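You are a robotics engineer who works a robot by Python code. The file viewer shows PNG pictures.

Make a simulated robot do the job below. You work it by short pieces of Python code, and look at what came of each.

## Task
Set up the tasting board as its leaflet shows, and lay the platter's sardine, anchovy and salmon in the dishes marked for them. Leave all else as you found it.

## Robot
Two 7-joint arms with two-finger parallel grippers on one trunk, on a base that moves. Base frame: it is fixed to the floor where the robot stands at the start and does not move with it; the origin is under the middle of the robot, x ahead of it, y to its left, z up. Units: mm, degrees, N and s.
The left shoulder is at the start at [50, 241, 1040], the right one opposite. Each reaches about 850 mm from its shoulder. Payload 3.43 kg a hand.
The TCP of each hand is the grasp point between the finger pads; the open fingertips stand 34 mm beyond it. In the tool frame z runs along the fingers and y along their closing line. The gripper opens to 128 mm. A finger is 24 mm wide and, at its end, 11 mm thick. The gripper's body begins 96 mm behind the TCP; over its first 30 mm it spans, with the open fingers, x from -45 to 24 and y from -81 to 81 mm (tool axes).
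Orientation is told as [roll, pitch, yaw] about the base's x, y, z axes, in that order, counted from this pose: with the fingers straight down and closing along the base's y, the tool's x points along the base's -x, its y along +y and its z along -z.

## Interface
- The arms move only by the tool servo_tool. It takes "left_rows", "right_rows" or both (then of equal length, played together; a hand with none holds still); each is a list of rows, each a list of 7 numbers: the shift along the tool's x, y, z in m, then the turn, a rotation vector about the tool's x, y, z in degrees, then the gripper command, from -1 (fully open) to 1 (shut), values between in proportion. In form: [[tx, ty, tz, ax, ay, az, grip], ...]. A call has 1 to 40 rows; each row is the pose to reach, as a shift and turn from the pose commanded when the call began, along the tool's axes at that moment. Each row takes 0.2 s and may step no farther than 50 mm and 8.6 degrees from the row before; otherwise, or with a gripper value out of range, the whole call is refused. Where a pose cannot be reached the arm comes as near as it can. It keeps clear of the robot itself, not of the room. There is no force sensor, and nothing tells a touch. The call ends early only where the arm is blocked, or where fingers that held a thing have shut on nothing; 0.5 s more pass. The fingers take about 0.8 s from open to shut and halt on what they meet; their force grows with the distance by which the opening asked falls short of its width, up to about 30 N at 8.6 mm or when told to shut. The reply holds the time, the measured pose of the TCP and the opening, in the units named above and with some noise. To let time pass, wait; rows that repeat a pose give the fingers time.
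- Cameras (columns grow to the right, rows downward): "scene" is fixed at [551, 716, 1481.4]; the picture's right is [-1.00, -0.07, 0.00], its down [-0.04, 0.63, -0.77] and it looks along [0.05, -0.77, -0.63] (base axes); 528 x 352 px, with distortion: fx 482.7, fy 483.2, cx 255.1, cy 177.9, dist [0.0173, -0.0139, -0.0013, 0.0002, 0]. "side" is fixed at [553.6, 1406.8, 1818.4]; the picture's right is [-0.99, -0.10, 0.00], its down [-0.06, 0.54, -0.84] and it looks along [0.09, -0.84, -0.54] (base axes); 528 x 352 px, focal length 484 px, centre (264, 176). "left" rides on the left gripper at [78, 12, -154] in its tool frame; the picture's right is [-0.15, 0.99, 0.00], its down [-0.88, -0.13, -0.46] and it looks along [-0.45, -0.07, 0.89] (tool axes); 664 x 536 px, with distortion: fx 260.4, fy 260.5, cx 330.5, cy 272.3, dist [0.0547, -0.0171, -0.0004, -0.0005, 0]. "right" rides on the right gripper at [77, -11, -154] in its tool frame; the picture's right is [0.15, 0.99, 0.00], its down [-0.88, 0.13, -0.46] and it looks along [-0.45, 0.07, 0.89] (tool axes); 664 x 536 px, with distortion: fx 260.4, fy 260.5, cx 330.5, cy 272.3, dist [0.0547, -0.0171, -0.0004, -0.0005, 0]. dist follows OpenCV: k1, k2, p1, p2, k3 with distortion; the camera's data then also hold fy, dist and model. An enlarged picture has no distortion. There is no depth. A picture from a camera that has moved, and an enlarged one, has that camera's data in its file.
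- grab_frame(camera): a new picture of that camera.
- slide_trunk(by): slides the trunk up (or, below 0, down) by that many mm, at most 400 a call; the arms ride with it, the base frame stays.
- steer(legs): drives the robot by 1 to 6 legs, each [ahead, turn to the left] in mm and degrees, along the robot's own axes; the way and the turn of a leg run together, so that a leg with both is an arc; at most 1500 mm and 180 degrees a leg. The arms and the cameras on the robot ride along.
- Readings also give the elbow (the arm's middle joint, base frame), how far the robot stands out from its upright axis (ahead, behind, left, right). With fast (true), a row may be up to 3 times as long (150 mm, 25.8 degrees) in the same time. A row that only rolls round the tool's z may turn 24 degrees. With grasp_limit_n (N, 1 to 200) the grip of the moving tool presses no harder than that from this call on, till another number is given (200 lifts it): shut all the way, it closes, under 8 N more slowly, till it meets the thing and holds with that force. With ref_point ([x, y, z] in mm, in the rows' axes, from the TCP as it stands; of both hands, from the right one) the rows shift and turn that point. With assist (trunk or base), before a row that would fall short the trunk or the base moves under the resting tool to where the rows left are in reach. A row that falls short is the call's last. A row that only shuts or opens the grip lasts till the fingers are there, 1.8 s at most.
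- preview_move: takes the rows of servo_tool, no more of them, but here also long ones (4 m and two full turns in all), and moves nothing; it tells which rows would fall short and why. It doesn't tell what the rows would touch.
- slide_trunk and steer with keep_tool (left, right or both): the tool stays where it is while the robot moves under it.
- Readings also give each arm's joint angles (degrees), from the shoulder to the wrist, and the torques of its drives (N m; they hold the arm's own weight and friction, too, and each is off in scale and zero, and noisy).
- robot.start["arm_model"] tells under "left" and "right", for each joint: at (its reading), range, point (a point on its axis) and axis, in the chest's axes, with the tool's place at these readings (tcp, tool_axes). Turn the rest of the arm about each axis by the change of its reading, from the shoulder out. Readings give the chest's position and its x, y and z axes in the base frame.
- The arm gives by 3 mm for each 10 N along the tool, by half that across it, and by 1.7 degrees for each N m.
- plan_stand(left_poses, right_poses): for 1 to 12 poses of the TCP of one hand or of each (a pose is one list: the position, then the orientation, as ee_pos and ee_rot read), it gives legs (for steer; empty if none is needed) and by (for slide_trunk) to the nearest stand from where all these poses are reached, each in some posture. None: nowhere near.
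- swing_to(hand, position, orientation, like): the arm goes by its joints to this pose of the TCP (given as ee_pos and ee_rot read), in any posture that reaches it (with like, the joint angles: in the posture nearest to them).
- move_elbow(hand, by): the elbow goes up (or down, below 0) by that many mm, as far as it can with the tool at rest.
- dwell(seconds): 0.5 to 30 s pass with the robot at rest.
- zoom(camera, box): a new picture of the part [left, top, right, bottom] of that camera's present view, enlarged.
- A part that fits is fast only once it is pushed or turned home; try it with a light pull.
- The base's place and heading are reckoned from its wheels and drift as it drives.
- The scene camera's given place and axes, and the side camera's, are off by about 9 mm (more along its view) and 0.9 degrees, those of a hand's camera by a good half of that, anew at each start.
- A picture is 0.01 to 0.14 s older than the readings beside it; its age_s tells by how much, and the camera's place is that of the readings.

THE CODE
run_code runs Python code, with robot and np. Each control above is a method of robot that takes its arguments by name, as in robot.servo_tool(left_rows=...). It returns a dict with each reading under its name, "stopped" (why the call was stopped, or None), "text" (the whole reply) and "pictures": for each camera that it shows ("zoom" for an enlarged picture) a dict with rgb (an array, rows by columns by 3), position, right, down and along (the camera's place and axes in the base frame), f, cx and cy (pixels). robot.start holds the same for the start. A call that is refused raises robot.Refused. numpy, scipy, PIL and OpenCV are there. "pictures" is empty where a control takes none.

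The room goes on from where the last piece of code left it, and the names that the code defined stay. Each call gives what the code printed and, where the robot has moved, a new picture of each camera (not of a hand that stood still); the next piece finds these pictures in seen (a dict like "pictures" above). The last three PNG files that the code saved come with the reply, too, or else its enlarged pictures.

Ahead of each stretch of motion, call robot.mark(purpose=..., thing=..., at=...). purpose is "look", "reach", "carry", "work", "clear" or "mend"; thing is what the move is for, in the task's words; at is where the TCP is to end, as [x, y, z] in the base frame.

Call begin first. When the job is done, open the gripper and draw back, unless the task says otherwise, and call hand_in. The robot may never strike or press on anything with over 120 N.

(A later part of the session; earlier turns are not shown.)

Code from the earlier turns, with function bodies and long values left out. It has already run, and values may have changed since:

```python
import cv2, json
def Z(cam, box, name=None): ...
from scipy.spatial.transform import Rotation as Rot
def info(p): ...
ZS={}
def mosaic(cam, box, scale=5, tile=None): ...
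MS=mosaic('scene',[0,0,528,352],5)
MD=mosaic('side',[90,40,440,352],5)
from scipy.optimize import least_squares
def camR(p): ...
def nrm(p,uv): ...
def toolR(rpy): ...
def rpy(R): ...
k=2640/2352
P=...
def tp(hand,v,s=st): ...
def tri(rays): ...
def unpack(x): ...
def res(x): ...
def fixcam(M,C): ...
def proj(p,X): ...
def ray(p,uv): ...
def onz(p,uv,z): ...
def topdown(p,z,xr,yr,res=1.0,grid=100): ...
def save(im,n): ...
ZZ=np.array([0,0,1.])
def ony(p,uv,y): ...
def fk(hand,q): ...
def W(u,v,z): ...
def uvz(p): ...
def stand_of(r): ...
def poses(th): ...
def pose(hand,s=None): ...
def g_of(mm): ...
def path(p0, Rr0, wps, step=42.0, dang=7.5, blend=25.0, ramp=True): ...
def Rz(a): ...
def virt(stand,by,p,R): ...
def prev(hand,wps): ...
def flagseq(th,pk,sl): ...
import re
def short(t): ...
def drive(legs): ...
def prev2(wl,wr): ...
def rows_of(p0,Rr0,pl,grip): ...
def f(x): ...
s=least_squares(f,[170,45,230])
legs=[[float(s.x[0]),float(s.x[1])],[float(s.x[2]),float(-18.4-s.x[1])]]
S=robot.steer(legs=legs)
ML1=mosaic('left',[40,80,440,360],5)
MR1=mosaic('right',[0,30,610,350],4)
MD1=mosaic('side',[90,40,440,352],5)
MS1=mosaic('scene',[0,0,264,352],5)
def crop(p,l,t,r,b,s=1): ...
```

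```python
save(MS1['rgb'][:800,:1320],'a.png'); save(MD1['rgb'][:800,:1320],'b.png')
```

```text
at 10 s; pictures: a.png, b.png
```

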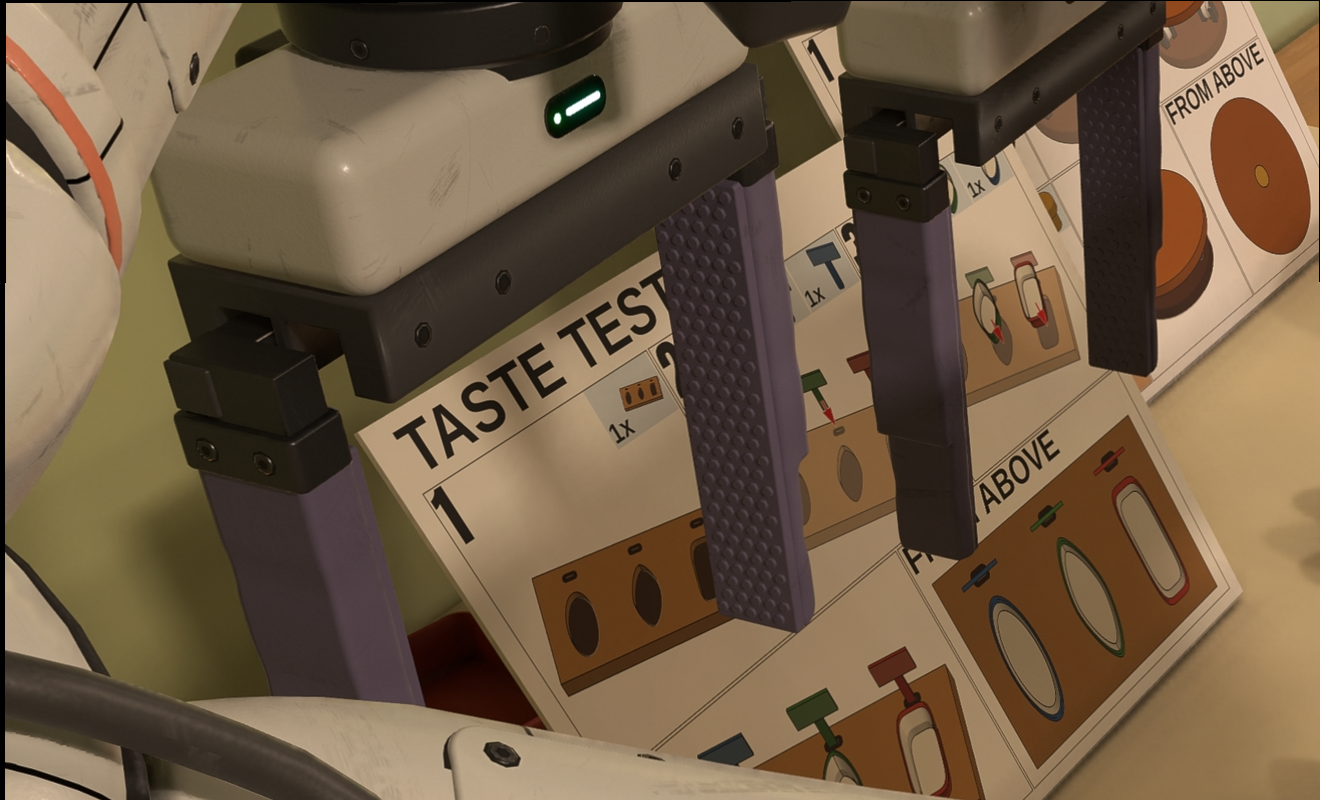

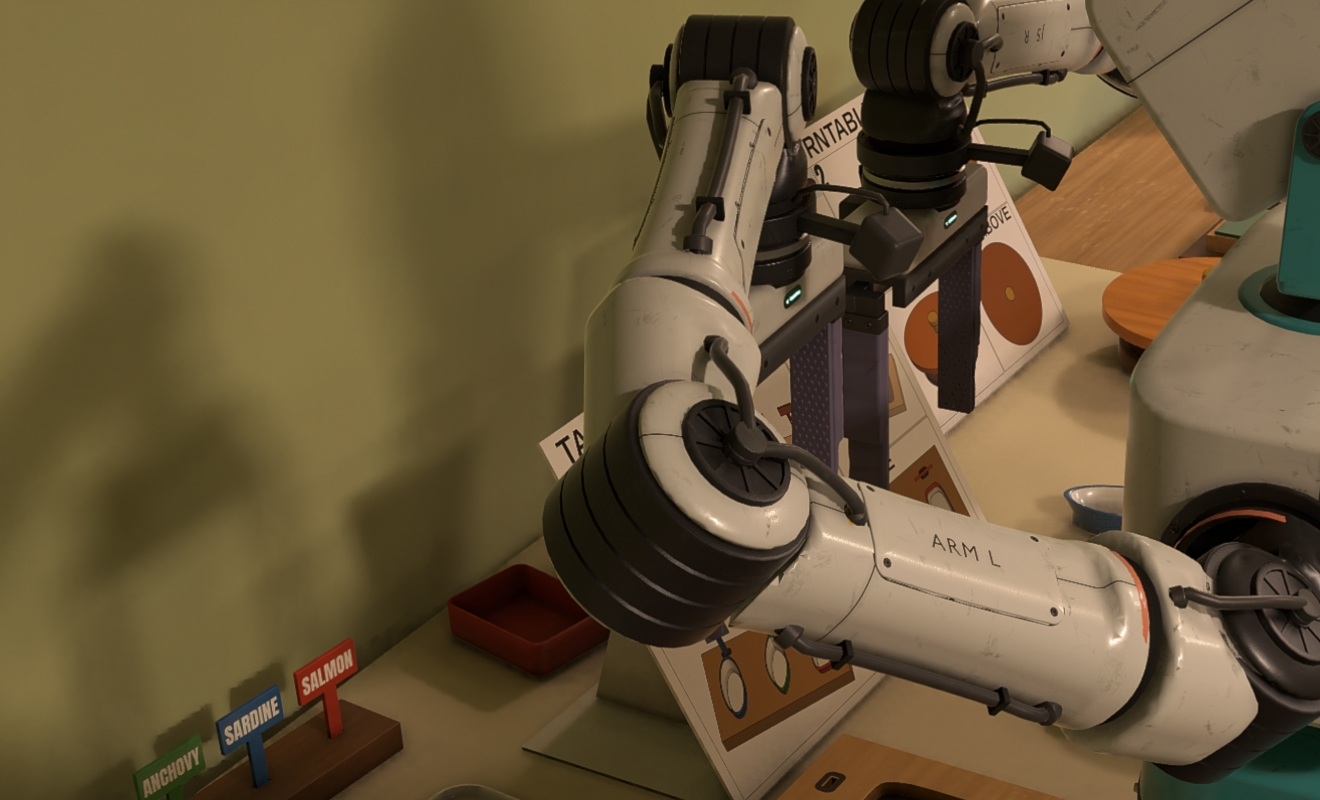

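```python
save(MR1['rgb'][:1250,:1200],'r1a.png'); save(MR1['rgb'][:1250,1000:2250],'r1b.png')
```

```text
at 10 s; pictures: r1a.png, r1b.png
```

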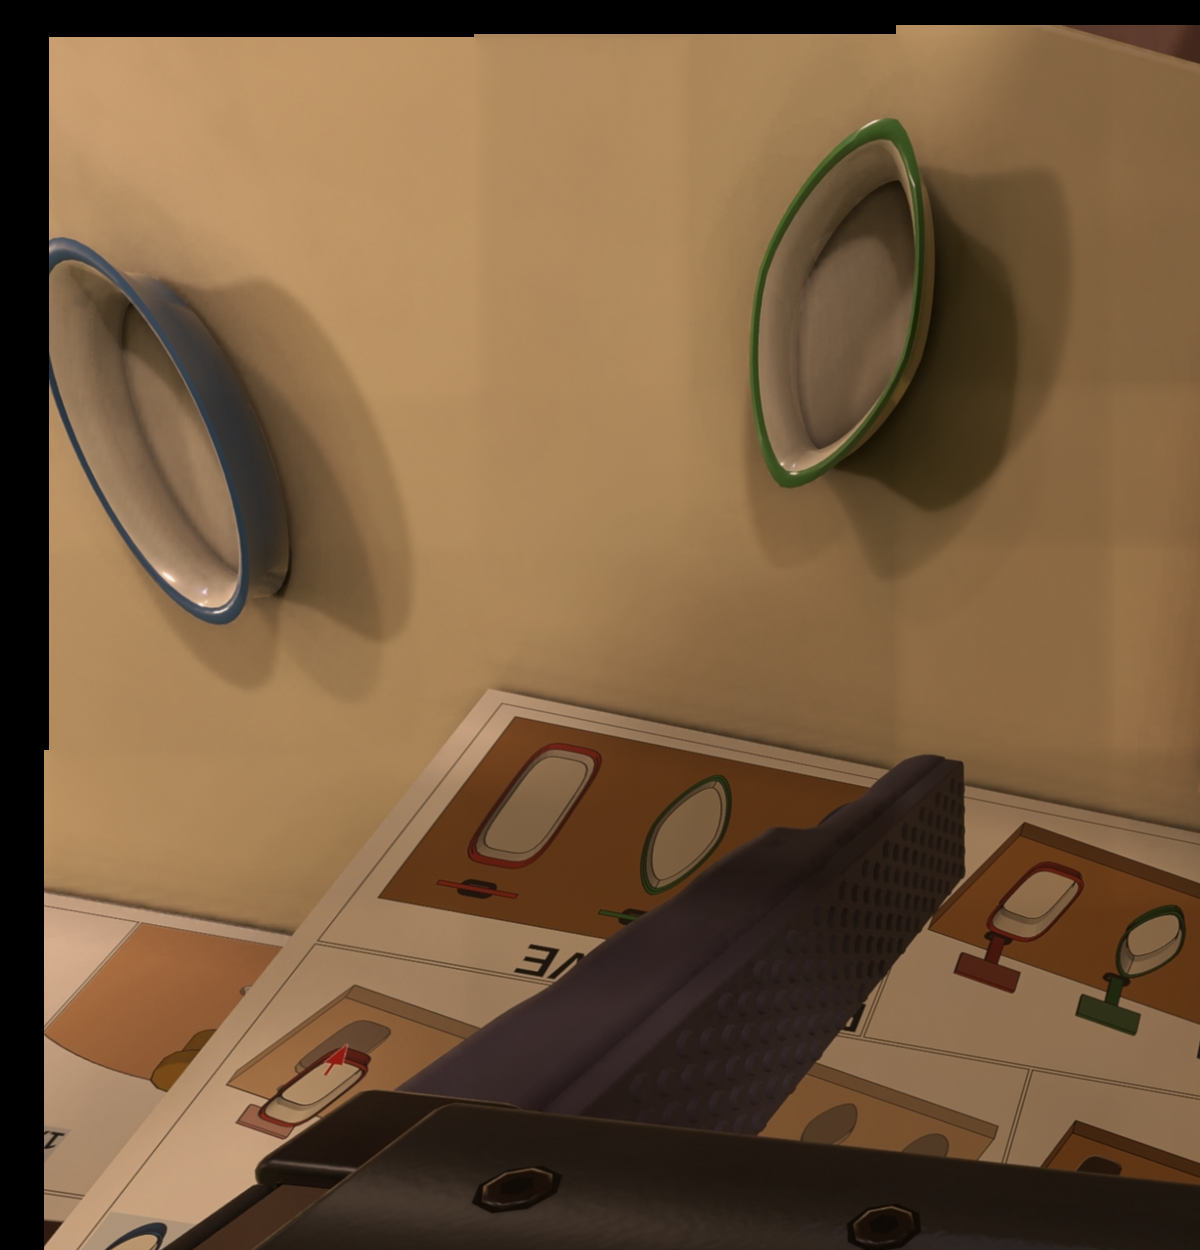

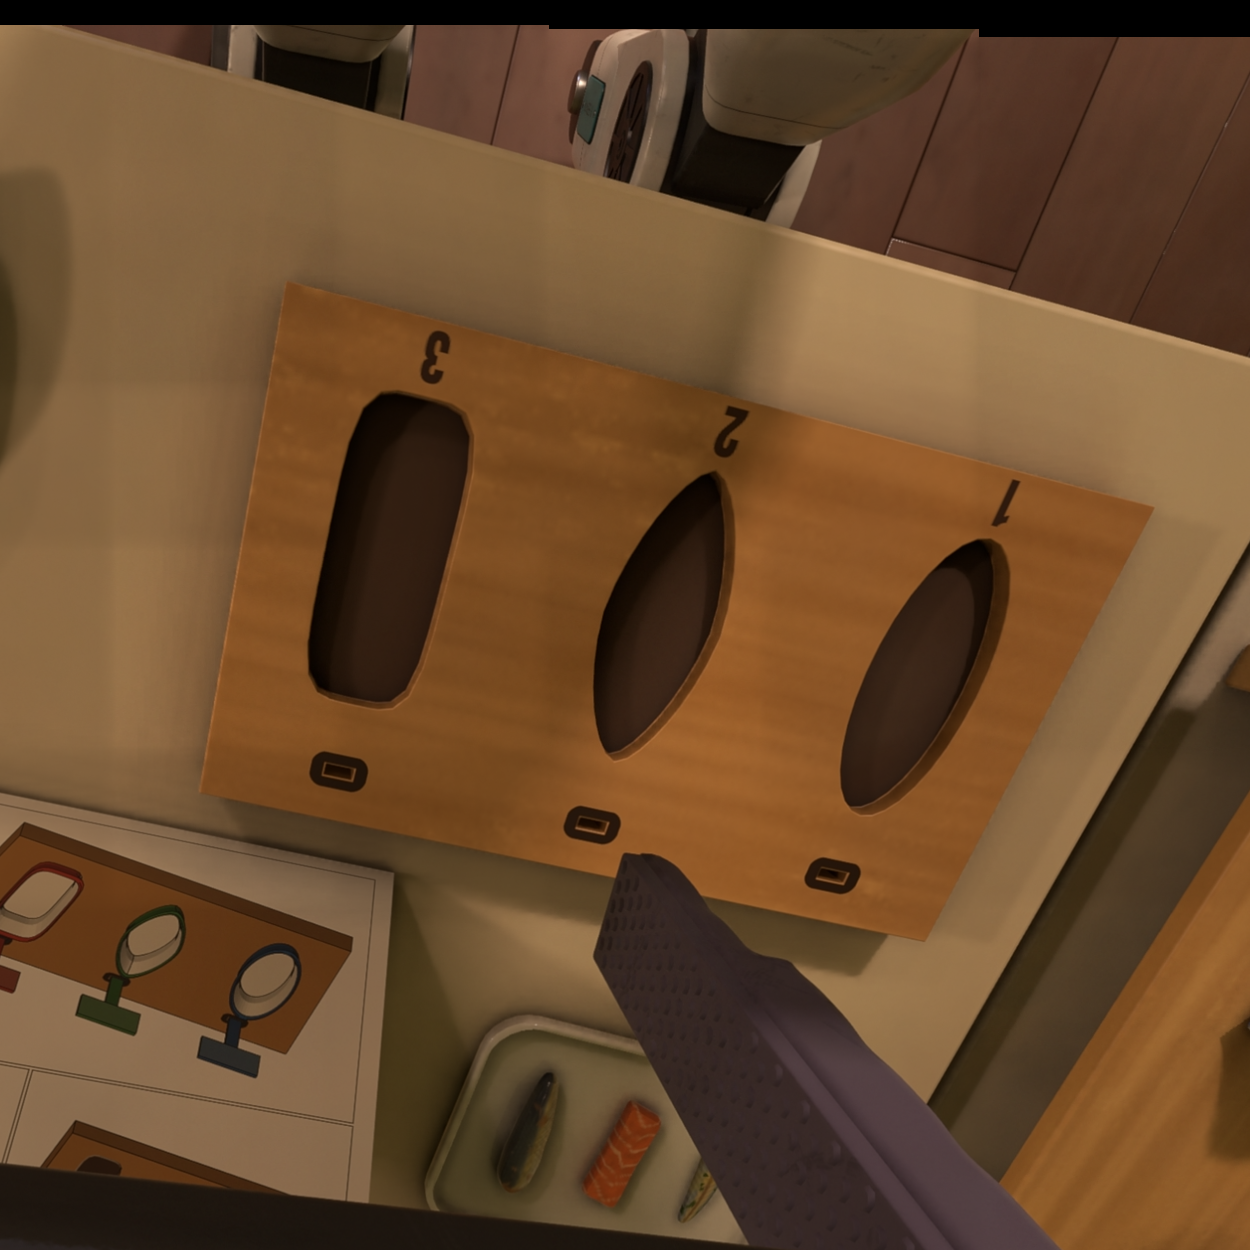

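```python
from scipy.sparse import lil_matrix
SH={}  # shots
def shot(name,cam,pic,state,epoch=1,key=None): SH[name]=dict(cam=cam,pic=pic,state=state,epoch=epoch,key=key or name)
def stt(s): return {h:pose(h,s)+(s[h+'_finger_gap'],) for h in ['left','right']}
ST={'s0':stt(robot.start),'s1':stt(S)}
shot('MS','scene',MS,'s0',0); shot('MD','side',MD,'s0',0)
for n,c,p in [('ML1','left',ML1),('MR1','right',MR1),('MS1','scene',MS1),('MD1','side',MD1),('L1','left',robot.grab_frame(camera='left')['pictures']['left']),('R1','right',robot.grab_frame(camera='right')['pictures']['right'])]: shot(n,c,p,'s1')
OB=[]
def ob(sh,d,sig=1.5):
    for n,uv in d.items():
        OB[:]=[o for o in OB if not(o[0]==sh and o[1]==n)]
        OB.append((sh,n,nrm(SH[sh]['pic'],uv),sig/SH[sh]['pic']['f']))
for n in P:
    if n in('Ln','Lf','Rn','g_a','g_b'): continue
    ob('MS',{n:np.array(P[n][0])*k}); ob('MD',{n:P[n][1]})
ob('MD',{'b_lf':(839,1121),('left','t',-1,-1):(1457,693),('right','t',-1,-1):(1356,560)})
ob('MS',{('left','t',-1,-1):np.array((1832,824))*k,('left','t',1,-1):np.array((1899,826))*k,('right','t',-1,-1):np.array((1621,553))*k,('right','t',1,-1):np.array((1669,555))*k},2.5)
ob('ML1',{'b_rf':(590,394),'b_lf':(1567,307),'b_lb':(1586,830),'b_rb':(764,891),'slot1':(1442,790.5),'slot2':(1159,811.5),'slot3':(881,833),'l_br':(135,974),'l_base':(1101,1241),
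 ('left','t',1,-1):(1018,833),('left','t',-1,-1):(1061,961),('left','t',1,1):(1877,705),('left','t',-1,1):(1879,853)})
ob('MR1',{'b_rf':(1287,282),'b_lf':(2154,507),'b_lb':(1925,941),'b_rb':(1200,792),'slot1':(1832.5,875.5),'slot2':(1592,825),'slot3':(1338.5,772),'l_br':(489,689),'l_bl':(1394,873),
 ('right','t',1,-1):(963,762),('right','t',-1,-1):(965,874),('right','t',1,1):(1623,854),('right','t',-1,1):(1594,958)})
ob('MS1',{('left','t',-1,-1):(719,614),('left','t',1,-1):(797,632),('right','t',-1,-1):(1089,367),('right','t',1,-1):(1148,376),
 ('left','s',1,1):(423,334),('left','s',0,1):(503,282),('left','s',0,-1):(675,168),('left','s',1,-1):(738,128),('right','s',1,1):(998,123),('right','s',0,1):(1035,95)},2)
ob('MD1',{('right','t',-1,-1):(938,407),('right','t',1,-1):(970,413)})
ob('L1',{('left','s',1,-1):(107,396),('left','s',0,-1):(198,385),('left','s',0,1):(432,359),('left','s',1,1):(540,348)},1)
ob('R1',{('right','s',1,-1):(123,328),('right','s',0,-1):(219,338),('right','s',0,1):(427,359),('right','s',1,1):(508,369)},1)
def rv(v): return cv2.Rodrigues(np.radians(np.asarray(v,float)))[0]
PR={}; PRIOR={}
def par(n,v,sig=None):
    if n not in PR: PR[n]=np.array(v,float)
    if sig is not None: PRIOR[n]=(np.array(v,float),np.array(sig,float))
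for c in ['scene','side']: par(c,[0]*6,[6,6,14,.6,.6,.6])
for c in ['left','right']: par(c,[0]*6,[3,3,6,.35,.35,.35])
par('drift',[0,0,0],[10,10,1]); par('tip',[11.7,0.3,34],[.5,.5,.5]); par('scr',[25,35,65,-105],[1.5,10,10,10])
def drifted(p,R,Q):
    d=Q['drift']; M=rv([0,0,d[2]]); c=np.array([368,200,0.]); return M@(p-c)+c+np.array([d[0],d[1],0]),M@R
def tool_of(state,hand,Q=PR):
    p,R,g=ST[state][hand]; e=Q.get(('e',state,hand),np.zeros(6)); p2,R2=p+e[:3],rv(e[3:])@R
    if state=='s0': p2,R2=drifted(p2,R2,Q)
    return p2,R2,g
def cam_of(sh,Q=PR):
    s=SH[sh]; c=s['cam']
    if 'R' not in s: s['R']=camR(s['pic'])
    p,R=np.array(s['pic']['position']),s['R']
    p,R=p+R@Q[c][:3],R@rv(Q[c][3:])
    if c in('scene','side'): return drifted(p,R,Q)
    tp_,tR,_=ST[s['state']][c]; p2,R2,_=tool_of(s['state'],c,Q); M=R2@tR.T
    return p2+M@(p-tp_),M@R
def pt_of(n,state,Q=PR):
    if isinstance(n,tuple):
        p,R,g=tool_of(state,n[0],Q)
        if n[1]=='t': t=Q['tip']; v=[n[2]*t[0],n[3]*(g/2+t[1]),t[2]]
        elif n[1]=='s': t=Q['scr']; v=[t[0],n[3]*t[1+n[2]],t[3]]
        else: v=Q[('p',n)]
        return p+R@np.array(v)
    return Q[('p',n)]
EXTRA=[lambda Q:[Q[('p','leg')][2]/2], lambda Q:(lambda z:(z-z.mean())/0.15)(np.array([Q[('p',n)][2] for n in ['b_rb','b_rf','b_lb','b_lf','slot1','slot2','slot3']]))]
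def BA(verbose=True):
    for sh,n,u,sg in OB:
        s=SH[sh]
        if s['cam'] in('left','right'): par(('e',s['state'],s['cam']),[0]*6,[.6,.6,.6,.1,.1,.1])
        if isinstance(n,tuple): par(('e',s['state'],n[0]),[0]*6,[.6,.6,.6,.1,.1,.1])
        elif ('p',n) not in PR:
            rs=[(cam_of(a)[0],cam_of(a)[1]@np.r_[w,1]) for a,m,w,_ in OB if m==n]
            if len(rs)>1: par(('p',n),tri(rs))
    O=[o for o in OB if isinstance(o[1],tuple) or ('p',o[1]) in PR]
    keys=list(PR); idx=np.cumsum([0]+[len(PR[q]) for q in keys])
    def un(x): return {q:x[idx[i]:idx[i+1]] for i,q in enumerate(keys)}
    shs=set(o[0] for o in O)
    def res(x):
        Q=un(x); C={s:cam_of(s,Q) for s in shs}; r=[]
        for sh,n,u,sg in O:
            q=C[sh][1].T@(pt_of(n,SH[sh]['state'],Q)-C[sh][0]); r.append((q[:2]/q[2]-u)/sg)
        for n,(v,sg) in PRIOR.items(): r.append((Q[n]-v)/sg)
        for e in EXTRA: r.append(np.array(e(Q),float))
        return np.concatenate(r)
    s=least_squares(res,np.concatenate([PR[q] for q in keys]),loss='soft_l1',f_scale=2,x_scale='jac',max_nfev=40)
    PR.update(un(s.x)); r=res(s.x)
    sd=un(np.sqrt(np.diag(np.linalg.pinv(s.jac.T@s.jac))))
    if verbose:
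        print('cost',s.cost,len(r)-len(s.x))
        for i,o in enumerate(O):
            if np.abs(r[2*i:2*i+2]).max()>2.5: print('  big',o[0],o[1],r[2*i:2*i+2])
    return sd
def cpic(sh): return fixcam(SH[sh]['pic'],cam_of(sh))
sd=BA()
for q in PR: print(q,PR[q],sd[q], uvz(PR[q]) if q[0]=='p' else '')
```

```text
cost 25.7267133274455 127
scene [ -0.74  -1.23 -29.69   0.09   0.08  -0.32] [2.36 1.64 2.39 0.1  0.13 0.17] 
side [ 1.5   4.93  5.56  0.15 -0.43  0.58] [4.02 2.93 4.74 0.11 0.14 0.16] 
left [ 0.94  2.7   2.1  -0.2  -0.22  0.04] [0.26 0.57 1.01 0.15 0.08 0.08] 
right [ 4.25  6.8  -7.69  0.04  0.46  0.18] [0.27 0.59 1.04 0.15 0.09 0.09] 
drift [ -5.63 -11.31   0.  ] [1.49 1.89 0.19] 
tip [11.58  0.89 34.11] [0.11 0.31 0.5 ] 
scr [  23.51   29.32   53.35 -104.99] [0.5  0.22 0.35 0.87] 
('p', 'b_rb') [733.32 -69.66 825.51] [1.02 1.15 1.46] [704.9  213.82 825.51]
('p', 'b_rf') [549.5    7.46 825.52] [1.04 0.93 1.46] [505.57 215.42 825.52]
('p', 'b_lb') [872.51 261.6  825.53] [1.21 0.91 1.46] [707.98 573.11 825.53]
('p', 'l_tl') [ 933.88  -43.53 1068.03] [2.83 5.75 3.36] [ 880.55  314.09 1068.03]
('p', 'l_bl') [797.47  10.95 804.65] [1.16 1.1  1.82] [733.67 312.73 804.65]
('p', 'l_br') [ 633.77 -379.6   802.17] [1.25 3.81 3.14] [ 730.41 -110.72  802.17]
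('p', 'l_base') [974.47 -63.23 803.32] [2.06 2.57 2.94] [925.59 311.27 803.32]
('p', 's_rft') [1063.08  -55.6   826.65] [3.33 5.01 4.38] [1004.67  351.94  826.65]
('p', 's_rfb') [1064.63  -58.87  800.68] [3.33 5.01 4.51] [1007.34  349.52  800.68]
('p', 'sal_tr') [1092.15  -63.3   892.75] [3.41 4.91 3.92] [1034.48  355.86  892.75]
('p', 'knob') [ 454.72 -782.19  893.31] [ 4.82 79.81 32.67] [ 717.52 -551.14  893.31]
('p', 'slot1') [828.86 215.26 825.55] [1.09 0.83 1.46] [685.18 513.67 825.55]
('p', 'slot2') [782.35 104.33 825.54] [1.01 0.82 1.46] [684.25 393.39 825.54]
('p', 'slot3') [735.86  -6.76 825.54] [0.98 0.98 1.46] [683.39 272.98 825.54]
('p', 'leg') [ 185.49 -779.88    0.02] [3.49 4.26 1.99] [ 467.54 -651.17    0.02]
('p', 'l_tr') [ 774.19 -443.54 1061.84] [ 3.81 19.99  7.79] [ 884.59 -116.59 1061.84]
('p', 'b_lf') [688.6  338.74 825.51] [1.   1.01 1.46] [508.56 574.7  825.51]
('e', 's0', 'left') [ 0.1   0.07 -0.09  0.   -0.    0.  ] [0.55 0.58 0.56 0.1  0.1  0.1 ] 
('e', 's0', 'right') [-0.11 -0.14  0.28 -0.01  0.   -0.  ] [0.57 0.58 0.56 0.1  0.1  0.1 ] 
('e', 's1', 'left') [-0.18 -0.16 -0.07  0.04  0.03  0.03] [0.52 0.58 0.5  0.08 0.08 0.09] 
('e', 's1', 'right') [ 0.2   0.2  -0.11  0.02 -0.01 -0.05] [0.52 0.58 0.49 0.09 0.08 0.09]
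at 10 s; pictures: none, as the robot has not moved
```

```python
shot('Zf','side',ZS['flags'],'s0',0); shot('Zs','scene',ZS['sal'],'s0',0)
pf=cpic('Zf'); ps=cpic('Zs')
zt=826
cs=[onz(pf,uv,zt) for uv in [(80,292),(152,327),(416,143),(349,117)]]; print([uvz(c) for c in cs])
d=cs[1]-cs[2]; print('yaw',-np.degrees(np.arctan2(d[0],d[1])),np.linalg.norm(d))
for n,uv in [('g',(163,277)),('b',(255,215)),('r',(342,157))]: print(n,onz(pf,uv,zt),uvz(onz(pf,uv,zt)))
def onplane(p,uv,p0,n):
    o,d=ray(p,uv); return o+d*((p0-o)@n)/(d@n)
b0=onz(ps,(151,178),zt); nn=Rz(-27.8)@[1,0,0]; tt=Rz(-27.8)@[0,1,0]; print(b0)
for uv in [(55,101),(158,37),(174,82),(73,146),(141,186),(161,171)]:
    q=onplane(ps,uv,b0,nn); print((q-b0)@tt,q[2])
print('wall',[uvz(onz(cpic('MD'),uv,801.5)) for uv in [(30,915),(400,640),(540,538)]])
```

```text
[array([1082.7 ,  569.79,  826.  ]), array([1021.58,  576.23,  826.  ]), array([1005.04,  351.79,  826.  ]), array([1062.2 ,  347.25,  826.  ])]
yaw -26.51579704309796 225.04625638823424
g [1174.27   97.56  826.  ] [1049.43  535.85  826.  ]
b [1140.12   30.49  826.  ] [1043.28  460.84  826.  ]
r [1105.57  -36.26  826.  ] [1036.64  385.97  826.  ]
[1104.45  -36.36  826.  ]
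28.23151029172296 892.3518042409513
-28.154907196715484 893.6842716763115
-27.77193821787183 866.9228791654159
28.638276947840673 865.9528779241601
6.01241966095376 825.20774586316
-5.871555209705613 826.2883102531947
wall [array([1107.12,  629.98,  801.5 ]), array([1104.1 ,  227.49,  801.5 ]), array([1100.56,   37.55,  801.5 ])]
at 10 s; pictures: none, as the robot has not moved
```

```python
GR={'left':-1.,'right':-1.}
def build(hand,wps,grip=None,gspan=(0,1),**kw):
    p0,Rr0=pose(hand); pl=path(p0,Rr0,wps,**kw); n=len(pl)
    g1=GR[hand] if grip is None else grip
    gs=[GR[hand]+(g1-GR[hand])*float(np.clip(((i+1)/n-gspan[0])/max(gspan[1]-gspan[0],1e-6),0,1)) for i in range(n)]
    return rows_of(p0,Rr0,pl,gs)
def pad(l,r):
    d={}
    n=max(len(l or []),len(r or []))
    if l: d['left_rows']=l+[l[-1]]*(n-len(l))
    if r: d['right_rows']=r+[r[-1]]*(n-len(r))
    return d
NS=[1]
def run(l=None,r=None,**kw):
    global S
    S=robot.servo_tool(**pad(l,r),**kw)
    NS[0]+=1; ST['s%d'%NS[0]]=stt(S)
    print('s%d'%NS[0],'t',S['time_s'],'stopped',S['stopped'],'chest',S['chest position'])
    for h,x in (('left',l),('right',r)):
        if x:
            GR[h]=x[-1][6]
            print(' ',h,S[h+'_ee_pos'],uvz(np.array(S[h+'_ee_pos'])),S[h+'_ee_rot'],'gap',S[h+'_finger_gap'],'\n    q',S[h+'_joint angles'],'tau',S[h+'_joint torques'])
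    ex=[t for t in S['text'].split('\n') if not re.match(r'(time_s|left_|right_|trunk|robot x|stands|chest)',t)]
    if ex: print(ex)
def pv(l=None,r=None): return robot.preview_move(**pad(l,r))['text']
def cur(): return 's%d'%NS[0]
def mk(purpose,thing,at): robot.mark(purpose=purpose,thing=thing,at=[float(round(a,1)) for a in at])
Ra=toolR([0,-46,-27]); fc=np.array([1105,-36.3,879.5])
pre=fc-Ra[:,2]*63
Lr=build('left',[(W(880,490,1030),toolR([0,-36,-25])),(W(980,440,938),Ra),(pre,Ra)],grip=g_of(64),gspan=(0.1,0.6),blend=40)
pr,Rr=pose('right'); Rt=Rr@rv([0,0,179]); hov=np.array([411,-606,960.])
Rw=build('right',[(W(640,-80,1040),Rr@rv([0,0,90])),(hov,Rt)],grip=g_of(85),dang=15,blend=100)
print(len(Lr),len(Rw)); t=pv(Lr,Rw); print(t)
Rb=toolR([0,-46,-22.8]); a=fc-Ra[:,2]*18; b=np.array([735.9,-6.8,879.5])-Rb[:,2]*18
print(pv(rows_of(*pose('left'),[(W(880,490,1030),toolR([0,-36,-25])),(pre,Ra),(a,Ra),(a+ZZ*40,Ra),(W(900,470,950),Ra),(W(720,400,950),Rb),(b+ZZ*40,Rb),(b,Rb)],0),[Rw[len(Rw)//2],Rw[-1]]))
```

```text
15 18
every row is in reach
every row is in reach
at 10 s; pictures: scene, side
```

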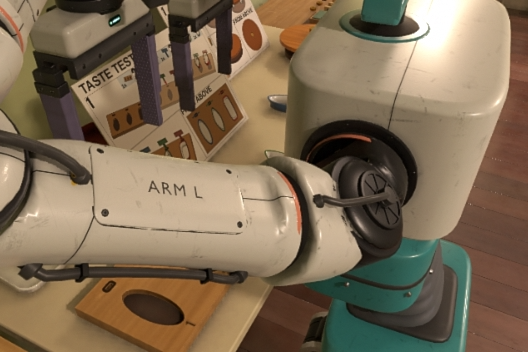

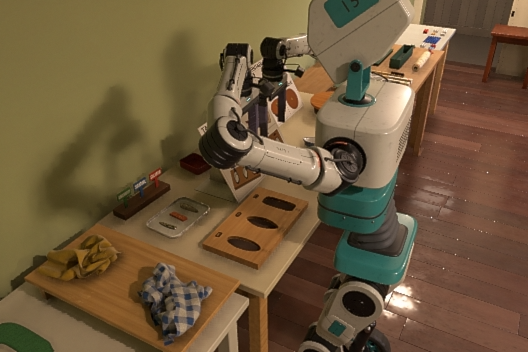

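```python
mk('reach','salmon flag',pre)
run(Lr,Rw)
print('target',pre)
ML2=mosaic('left',[170,90,500,345],5); shot('ML2','left',ML2,cur()); save(ML2['rgb'],'l2.png')
```

```text
Traceback (most recent call last):
  File "code25", line 3, in <module>
    run(Lr,Rw)
    ~~~^^^^^^^
  File "code24", line 17, in run
    S=robot.servo_tool(**pad(l,r),**kw)
Refused: row 3 steps farther than a row can; nothing moved
at 10 s; pictures: scene, side
```

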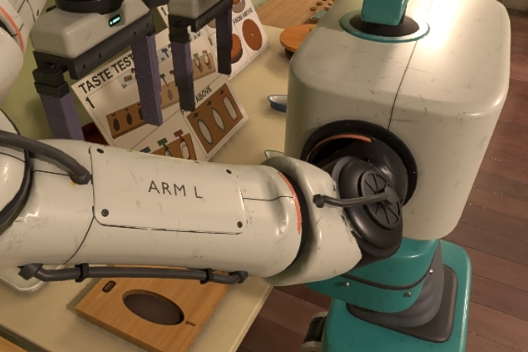

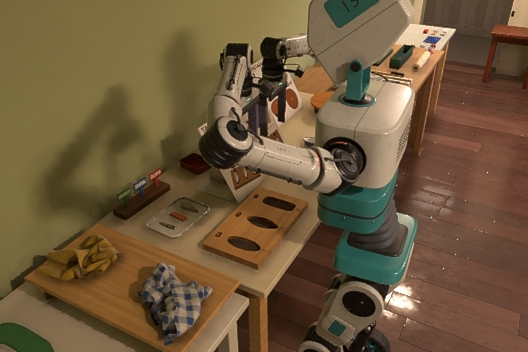

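```python
Lr=build('left',[(W(880,490,1030),toolR([0,-36,-25])),(W(980,440,938),Ra),(pre,Ra)],grip=g_of(64),gspan=(0.1,0.6),blend=40,step=26)
Rw=build('right',[(W(640,-80,1040),Rr@rv([0,0,90])),(hov,Rt)],grip=g_of(85),dang=8.2,blend=100)
print(len(Lr),len(Rw))
mk('reach','salmon flag',pre)
run(Lr,Rw)
print('target',pre)
ML2=mosaic('left',[170,90,500,345],4); shot('ML2','left',ML2,cur()); save(ML2['rgb'],'l2.png')
```

```text
23 24
s2 t 15.2 stopped None chest [368.5, 197.9, 1199.4]
  left [1063.4, -16.0, 921.5] [989.94 388.71 921.5 ] [0.0, -46.1, -26.8] gap 64.0 
    q [87.0, 5.0, -109.8, 55.5, 55.1, -43.1, 66.8] tau [20.88, 0.72, 4.84, -1.41, -0.5, 0.48, -0.03]
  right [409.6, -606.3, 959.6] [ 609.03 -405.53  959.6 ] [0.0, -0.3, 162.0] gap 84.0 
    q [98.6, 89.4, -99.7, 52.2, -89.3, 89.4, -38.0] tau [4.79, -3.09, 4.48, -0.34, 0.03, -0.02, -0.05]
["left joints allow a turn about the tool's z of: [250.0, -150.0]", "right joints allow a turn about the tool's z of: [210.0, -130.0]"]
target [1064.62  -15.73  923.26]
at 15 s; pictures: scene, right, left, side, l2.png
```

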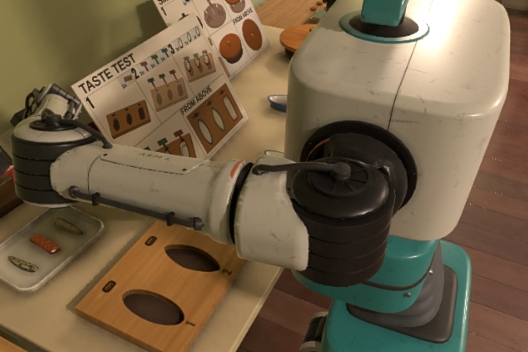

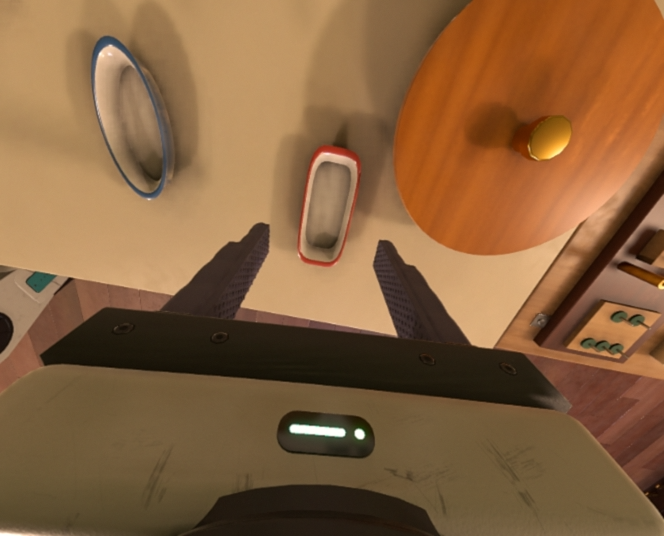

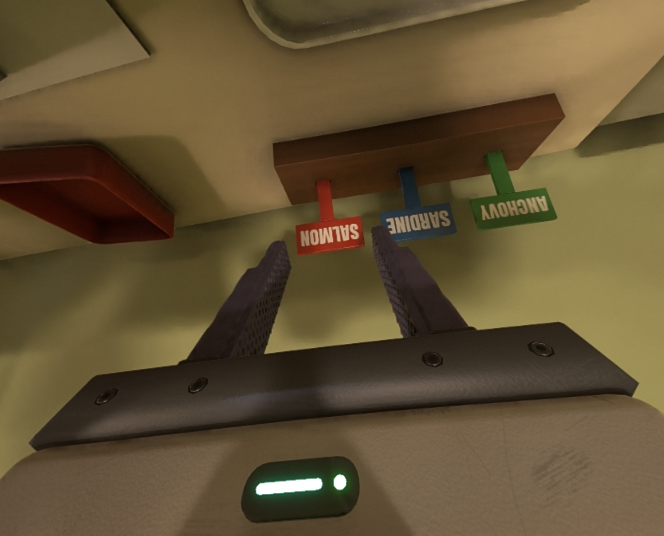

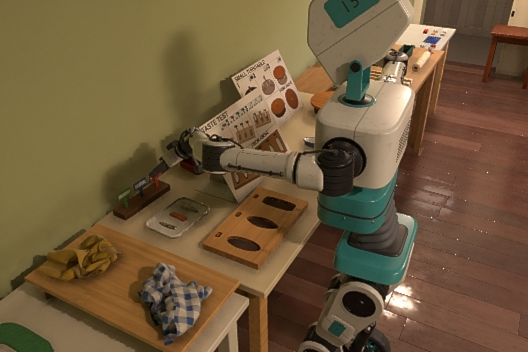

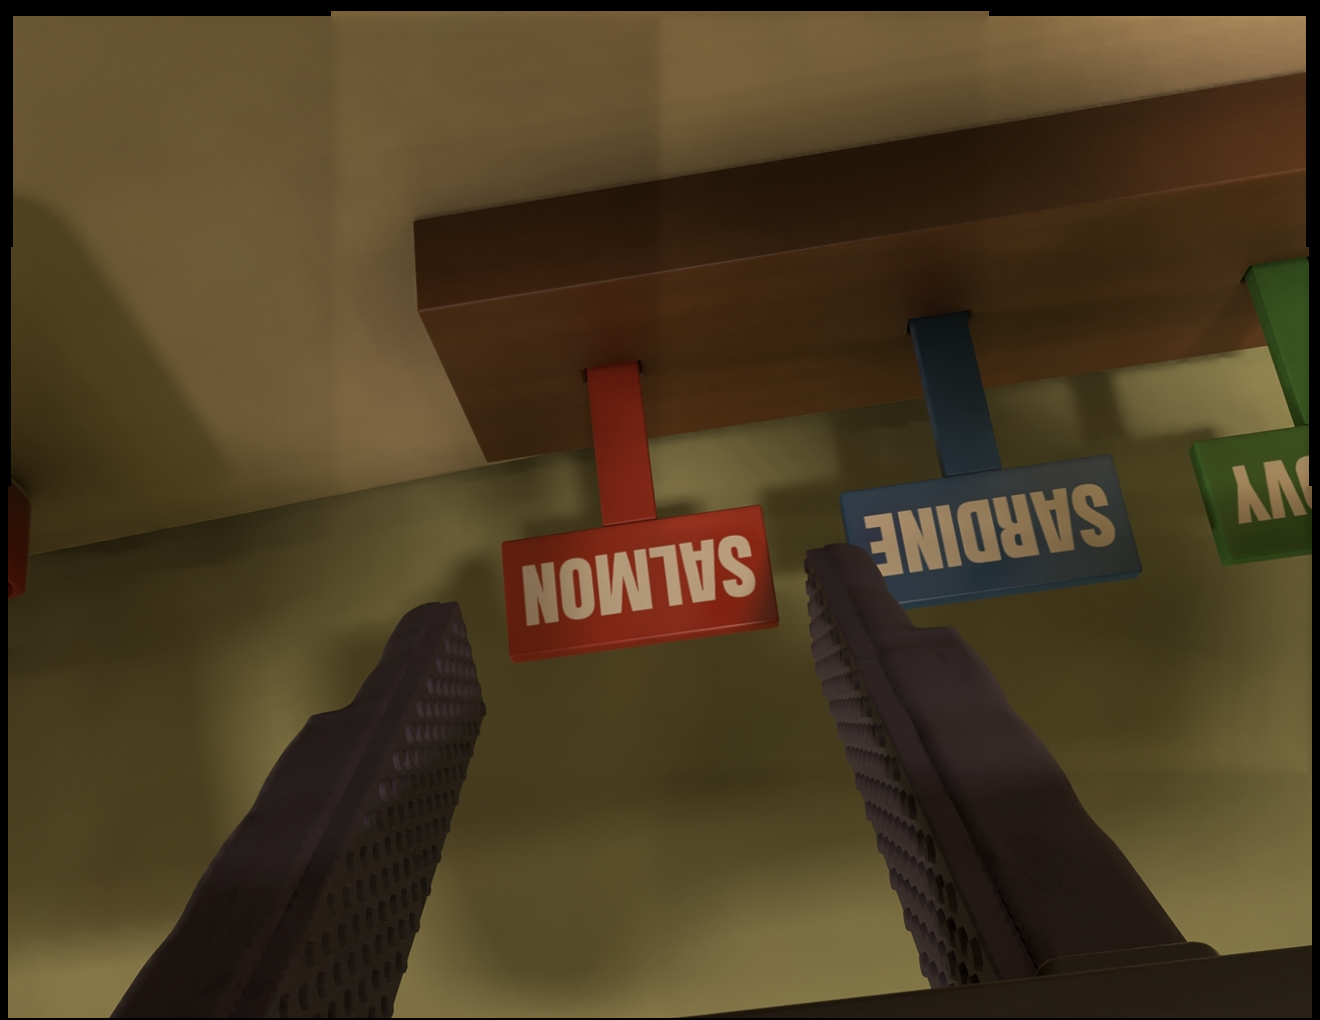

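```python
ML2b=mosaic('left',[420,70,590,250],4); shot('ML2b','left',ML2b,cur()); save(ML2b['rgb'],'l2b.png')
Z2=Z('side',[135,135,223,194],'z2.png'); shot('Z2','side',Z2,cur())
save(cv2.resize(ZS['flags']['rgb'],None,fx=2,fy=2,interpolation=cv2.INTER_CUBIC),'zf.png')
```

```text
at 15 s; pictures: l2b.png, z2.png, zf.png
```

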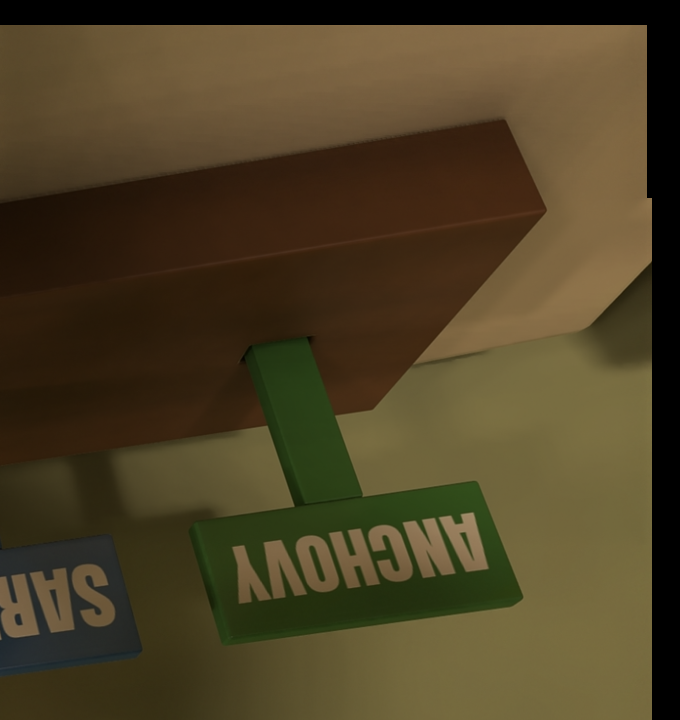

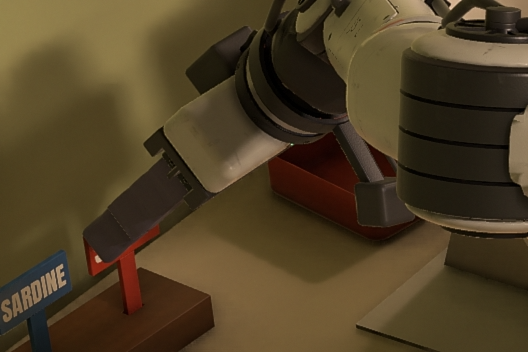

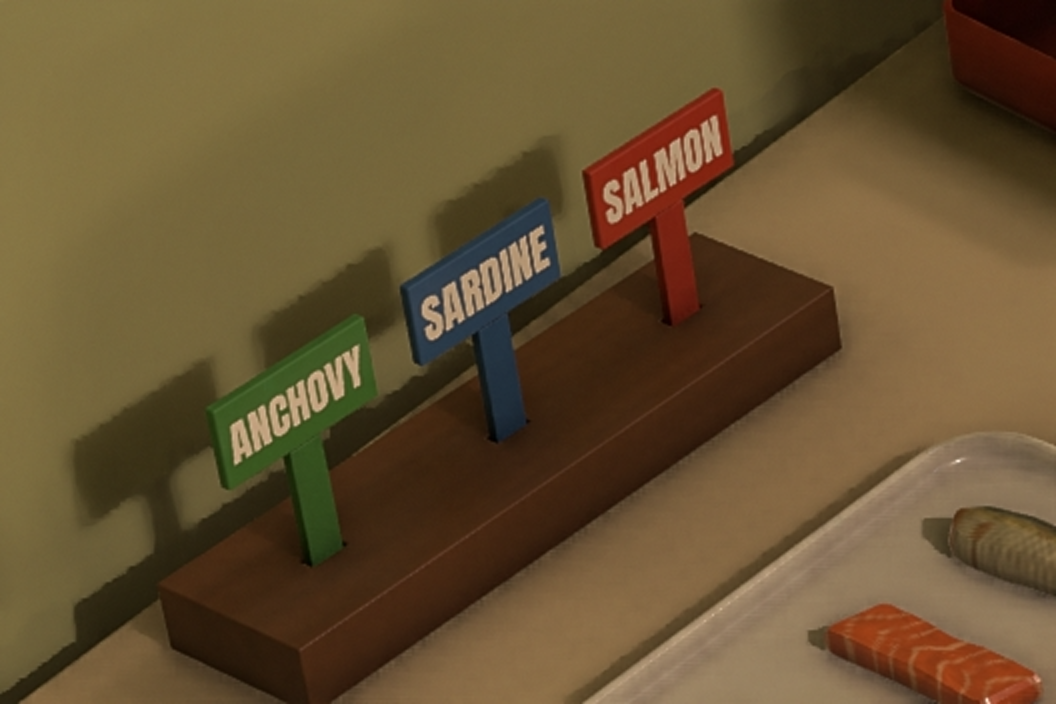

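```python
ob('ML2',{'r_br':(502,543),'r_bl':(761,505),'r_tl':(778,620),'r_tr':(510,655),'b_br':(841,493),'b_bl':(1111,456),'b_tl':(1141,570),'g_br':(1194,443),'g_tr':(1228,558),
 's_rft':(418,311),'s_rfb':(414,221),'s_rbt':(487,462),'r_sl':(639,361),'r_sr':(587,369),'b_sl':(967,311),'b_sr':(912,319),
 ('left','t',1,-1):(458,602),('left','t',-1,-1):(485,712),('left','t',1,1):(806,550)})
ob('ML2b',{'g_br':(194,523),'g_bl':(477,481),'g_tl':(522,598),'g_tr':(228,638),'s_lft':(546,210),'s_lbt':(373,409),'g_sl':(307,337),'g_sr':(251,345)})
h=lambda d:{n:(np.array(v)+.5)/2-.5 for n,v in d.items()}
ob('Zf',h({'r_tl':(592,175),'r_tr':(722,92),'r_br':(733,163),'r_bl':(603,249),'b_tl':(410,290),'b_br':(559,276),'b_bl':(424,365),'g_tl':(215,413),'g_tr':(364,319),'g_br':(378,394),'g_bl':(231,489),
 's_rft':(833,287),'s_rfb':(841,348),'s_rbt':(698,234),'s_lft':(301,651),'s_lbt':(160,587),'r_sl':(672,325),'r_sr':(698,309),'b_sl':(498,442),'b_sr':(527,424),'g_sl':(314,566),'g_sr':(343,546)}))
ob('Zs',{'r_tl':(56,101),'r_tr':(158,37),'r_br':(174,82),'r_bl':(74,146),'s_rft':(253,157),'s_rfb':(264,193),'s_rbt':(173,118),'r_sl':(141,186),'r_sr':(161,171)})
sd=BA()
for q in PR:
    if q[0]!='e': print(q,PR[q],sd[q])
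X=lambda n:PR[('p',n)]
for f in 'rbg':
    d=X(f+'_bl')-X(f+'_br'); e=X(f+'_tl')-X(f+'_bl'); print(f,np.linalg.norm(d),-np.degrees(np.arctan2(d[0],d[1])),d[2],e, 'lean',((X(f+'_bl')+X(f+'_br'))/2-(X(f+'_sl')+X(f+'_sr'))/2)@Rz(-27))
p,R,g=tool_of('s2','left'); pc=cpic('ML2')
for uv in [(915,628),(955,628),(862,548),(352,706),(312,716)]: print(R.T@(onplane(pc,uv,p+R[:,0]*11.6,R[:,0])-p))
print(PR[('e','s2','left')])
```

```text
cost 66.92238450518263 183
  big ML1 ('left', 't', -1, -1) [-0.21  3.76]
  big ML2 ('left', 't', 1, -1) [ 0.57 -7.06]
  big ML2 ('left', 't', -1, -1) [ 0.24 -7.84]
  big ML2 ('left', 't', 1, 1) [ 0.44 -5.61]
scene [ -0.98  -0.65 -29.11   0.09   0.12  -0.43] [2.24 1.5  2.09 0.08 0.13 0.13]
side [ 1.21  5.68  8.85  0.15 -0.4   0.48] [3.94 2.71 3.57 0.09 0.13 0.12]
left [ 1.07  2.71  2.33 -0.08 -0.25  0.1 ] [0.24 0.52 0.75 0.13 0.07 0.08]
right [ 4.2   6.82 -7.42  0.08  0.47  0.19] [0.26 0.54 0.78 0.12 0.08 0.09]
drift [ -5.41 -12.07  -0.11] [1.3  1.77 0.18]
tip [11.54  0.89 34.25] [0.11 0.21 0.5 ]
scr [  23.36   29.37   53.44 -104.61] [0.41 0.21 0.33 0.71]
('p', 'b_rb') [732.11 -68.89 826.4 ] [0.78 1.06 1.19]
('p', 'b_rf') [548.84   8.02 826.42] [0.85 0.9  1.19]
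('p', 'b_lb') [871.16 261.45 826.42] [0.9  0.72 1.19]
('p', 'l_tl') [ 932.11  -42.12 1068.36] [2.56 5.39 3.05]
('p', 'l_bl') [796.13  11.42 805.51] [0.87 1.04 1.51]
('p', 'l_br') [ 632.53 -377.35  803.64] [1.04 3.22 2.64]
('p', 'l_base') [972.29 -62.3  804.29] [1.68 2.48 2.55]
('p', 's_rft') [1061.52  -57.49  824.84] [1.66 1.7  1.85]
('p', 's_rfb') [1061.74  -57.59  801.49] [1.57 1.61 1.91]
('p', 'sal_tr') [1089.44  -62.09  893.48] [2.93 4.42 3.34]
('p', 'knob') [ 453.42 -780.58  893.95] [ 4.94 79.57 32.51]
('p', 'slot1') [827.62 215.26 826.44] [0.82 0.71 1.19]
('p', 'slot2') [781.16 104.63 826.43] [0.75 0.77 1.19]
('p', 'slot3') [734.71  -6.16 826.43] [0.74 0.92 1.19]
('p', 'leg') [ 182.51 -781.13    0.1 ] [2.81 3.91 1.99]
('p', 'l_tr') [ 772.21 -438.44 1063.28] [ 3.55 18.95  7.35]
('p', 'b_lf') [687.85 338.59 826.41] [0.83 0.84 1.19]
('p', 'r_br') [1090.43  -62.75  865.64] [1.77 1.6  1.42]
('p', 'r_bl') [1115.57  -11.11  866.03] [1.49 0.98 1.13]
('p', 'r_tl') [1115.02  -10.99  893.18] [1.44 0.94 0.99]
('p', 'r_tr') [1090.38  -62.74  892.3 ] [1.62 1.46 1.15]
('p', 'b_br') [1125.07    3.77  865.08] [1.67 0.92 1.18]
('p', 'b_bl') [1150.04   54.91  866.05] [1.54 0.77 1.06]
('p', 'b_tl') [1150.09   54.8   892.67] [1.53 0.76 0.96]
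('p', 'g_br') [1158.85   70.25  865.37] [1.52 0.75 1.02]
('p', 'g_tr') [1158.78   70.25  892.36] [1.5  0.74 0.92]
('p', 's_rbt') [1112.84  -83.59  825.78] [1.95 1.82 1.76]
('p', 'r_sl') [1105.47  -31.19  825.11] [1.62 1.2  1.49]
('p', 'r_sr') [1100.6   -42.42  824.6 ] [1.69 1.34 1.59]
('p', 'b_sl') [1140.14   35.    824.79] [1.59 0.82 1.29]
('p', 'b_sr') [1134.81   24.02  824.43] [1.61 0.85 1.33]
('p', 'g_bl') [1184.65  121.34  865.31] [1.47 0.86 1.02]
('p', 'g_tl') [1184.79  121.25  892.42] [1.45 0.85 0.94]
('p', 's_lft') [1163.92  141.48  824.41] [1.38 0.9  1.12]
('p', 's_lbt') [1216.43  114.5   824.57] [1.58 0.89 1.16]
('p', 'g_sl') [1174.29  101.14  824.27] [1.49 0.84 1.16]
('p', 'g_sr') [1169.17   90.52  823.93] [1.51 0.82 1.18]
r 57.43851330336989 -25.956787585953244 0.39022951409322104 [-0.54  0.12 27.16] lean [ 0.02 -0.13 40.97]
b 56.91779006476047 -26.019082140266253 0.9741732183155136 [ 0.06 -0.11 26.62] lean [ 0.15 -0.11 40.96]
g 57.23535838565861 -26.798188861892474 -0.053926305683717146 [ 0.14 -0.09 27.11] lean [ 0.03 -0.02 41.24]
[ 11.6   42.25 -12.39]
[ 11.6   47.45 -14.31]
[11.6  41.58 26.04]
[ 11.6  -41.36 -12.92]
[ 11.6  -47.06 -14.6 ]
[ 0.37  0.07  0.04  0.02 -0.01 -0.  ]
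at 15 s; pictures: none, as the robot has not moved
```

```python
MT={}
for hnd in ['left','right']:
    p,R=pose(hnd,robot.start); c=robot.start['pictures'][hnd]; MT[hnd]=(R.T@(c['position']-p),R.T@camR(c)); print(MT[hnd][0])
def tool_from(pic,hnd):
    R=camR(pic)@MT[hnd][1].T; return pic['position']-R@MT[hnd][0],R
def now(hnd):
    return tool_from(robot.grab_frame(camera=hnd)['pictures'][hnd],hnd)
for nm,pic,hnd,s_ in [('ML1',ML1,'left','s1'),('MR1',MR1,'right','s1'),('ML2',ML2,'left','s2'),('ML2b',ML2b,'left','s2')]:
    p,R=tool_from(pic,hnd); print(nm,p,rpy(R),ST[s_][hnd][0],rpy(ST[s_][hnd][1]))
print(now('left')[0], now('right')[0], S['pictures'].keys())
```

```text
[  76.35   10.7  -154.45]
[  77.73  -13.07 -152.78]
ML1 [ 732.72  272.5  1191.26] [  0.1    0.13 -18.74] [ 733.3  270.6 1193.3] [  0.    0.1 -18.7]
MR1 [ 676.25   -9.96 1122.16] [  0.2   -0.07 -18.82] [ 675.2  -11.6 1123.9] [  0.1   0.  -18.8]
ML2 [1064.86  -15.28  921.34] [ -0.22 -46.13 -26.62] [1063.4  -16.   921.5] [  0.  -46.1 -26.8]
ML2b [1064.86  -15.28  921.34] [ -0.22 -46.13 -26.62] [1063.4  -16.   921.5] [  0.  -46.1 -26.8]
[1064.86  -15.28  921.34] [ 407.29 -608.48  960.47] dict_keys([])
at 15 s; pictures: none, as the robot has not moved
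```

```python
MT['left']=(np.array([77.8,11.8,-154.]),MT['left'][1]); MT['right']=(np.array([77.2,-11.2,-153.8]),MT['right'][1])
def fuse(state,hnd,pic):
    p,R,g=ST[state][hnd]; p2,R2=tool_from(pic,hnd)
    ST[state][hnd]=(0.55*p+0.45*p2,Rot.from_matrix([R,R2]).mean().as_matrix(),g)
for s_,hnd,pic in [('s0','left',robot.start['pictures']['left']),('s0','right',robot.start['pictures']['right']),('s1','left',ML1),('s1','right',MR1),('s2','left',ML2),('s2','right',robot.grab_frame(camera='right')['pictures']['right'])]: fuse(s_,hnd,pic)
def mount(c,Q=PR): return MT[c][0]+MT[c][1]@Q[c][:3],MT[c][1]@rv(Q[c][3:])
def cam_of(sh,Q=PR):
    s=SH[sh]; c=s['cam']
    if c in('scene','side'):
        if 'R' not in s: s['R']=camR(s['pic'])
        p,R=np.array(s['pic']['position']),s['R']
        return drifted(p+R@Q[c][:3],R@rv(Q[c][3:]),Q)
    p,R,_=tool_of(s['state'],c,Q); m,M=mount(c,Q)
    return p+R@m,R@M
_run=run
def run(l=None,r=None,**kw):
    _run(l,r,**kw)
    for hnd in ['left','right']: fuse(cur(),hnd,robot.grab_frame(camera=hnd)['pictures'][hnd])
sd=BA()
for q in PR:
    if q[0]!='p' or q[1][:4] in('slot','s_rf'): print(q,PR[q],sd[q])
FC={}
for f in 'rbg':
    d=X(f+'_bl')-X(f+'_br'); FC[f]=(X(f+'_bl')+X(f+'_br'))/2+ZZ*13.5+Rz(-26.8)@[2.2,0,0]; print(f,np.linalg.norm(d),-np.degrees(np.arctan2(d[0],d[1])),FC[f])
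d=X('s_lft')-X('s_rft'); print(-np.degrees(np.arctan2(d[0],d[1])))
p,R,g=tool_of('s2','left'); print(p,rpy(R),R.T@(FC['r']-p))
```

```text
cost 30.98024250678422 183
  big ML1 ('left', 't', -1, -1) [0.04 2.59]
scene [ -1.34  -1.82 -27.06   0.05   0.15  -0.37] [2.23 1.48 2.07 0.08 0.13 0.13]
side [ 0.19  4.47 10.58  0.12 -0.36  0.52] [3.92 2.67 3.54 0.09 0.13 0.12]
left [ 1.43  2.49  4.09 -0.06 -0.2   0.14] [0.24 0.52 0.74 0.12 0.07 0.07]
right [ 3.99  5.49 -4.82  0.05  0.54  0.25] [0.26 0.53 0.76 0.12 0.08 0.09]
drift [-5.36 -9.58 -0.05] [1.28 1.75 0.18]
tip [11.59  0.8  34.21] [0.1  0.2  0.49]
scr [  23.19   29.32   53.35 -104.6 ] [0.4  0.21 0.33 0.7 ]
('p', 's_rft') [1062.14  -57.26  823.59] [1.64 1.69 1.84]
('p', 's_rfb') [1062.35  -57.3   800.28] [1.56 1.6  1.9 ]
('p', 'slot1') [828.17 215.48 825.06] [0.81 0.7  1.18]
('p', 'slot2') [781.63 104.8  825.05] [0.75 0.76 1.18]
('p', 'slot3') [735.11  -6.02 825.05] [0.73 0.91 1.18]
('e', 's0', 'left') [-0.01  0.09 -0.08  0.    0.   -0.  ] [0.54 0.58 0.55 0.1  0.1  0.1 ]
('e', 's0', 'right') [-0.02 -0.14  0.26 -0.01  0.   -0.  ] [0.56 0.58 0.56 0.1  0.1  0.1 ]
('e', 's1', 'left') [-0.29 -0.33 -0.24  0.01  0.03  0.02] [0.52 0.56 0.5  0.07 0.08 0.08]
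('e', 's1', 'right') [ 0.03  0.35  0.01  0.04  0.01 -0.07] [0.49 0.58 0.46 0.09 0.08 0.09]
('e', 's2', 'left') [ 0.27  0.01  0.05 -0.   -0.    0.01] [0.58 0.56 0.56 0.09 0.1  0.1 ]
r 57.435049816537415 -26.022218390020637 [1105.7   -37.88  877.97]
b 56.95755147999201 -26.04060868527614 [1140.3    28.39  877.79]
g 57.29663355715323 -26.790246922954722 [1174.54   94.9   877.67]
-27.28163724258151
[1064.38  -16.24  922.09] [ -0.11 -46.12 -26.7 ] [-0.53 -0.64 64.2 ]
at 15 s; pictures: none, as the robot has not moved
```

```python
def pose(hand,s=None):
    if s is None: return tool_of(cur(),hand)[:2]
    return np.array(s[hand+'_ee_pos'],float),toolR(s[hand+'_ee_rot'])
def withgrip(rows,g,n=1): return rows+[rows[-1][:6]+[float(g)]]*n
Ra=toolR([0,-46,-26.6]); a=FC['r']-Ra[:,2]*16
mk('reach','salmon flag',a)
Lr=build('left',[(a,Ra)],step=25)
run(withgrip(Lr,1),grasp_limit_n=20)
def hz(hand,box,scale,name,reg=None):
    m=mosaic(hand,box,scale); shot(reg or name,hand,m,cur()); save(m['rgb'],name+'.png'); return m
ML3=hz('left',[250,150,416,284],4,'l3')
```

```text
s3 t 17.2 stopped None chest [368.3, 197.8, 1199.4]
  left [1095.3, -33.8, 888.2] [1026.21  384.35  888.2 ] [0.2, -45.7, -26.9] gap 57.1 
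    q [79.3, -5.9, -106.4, 29.3, 63.8, -36.0, 48.7] tau [21.3, 0.06, 2.46, -1.39, -0.42, 0.78, -0.04]
["left joints allow a turn about the tool's z of: [220.0, -130.0]"]
at 17 s; pictures: scene, left, side, l3.png
```

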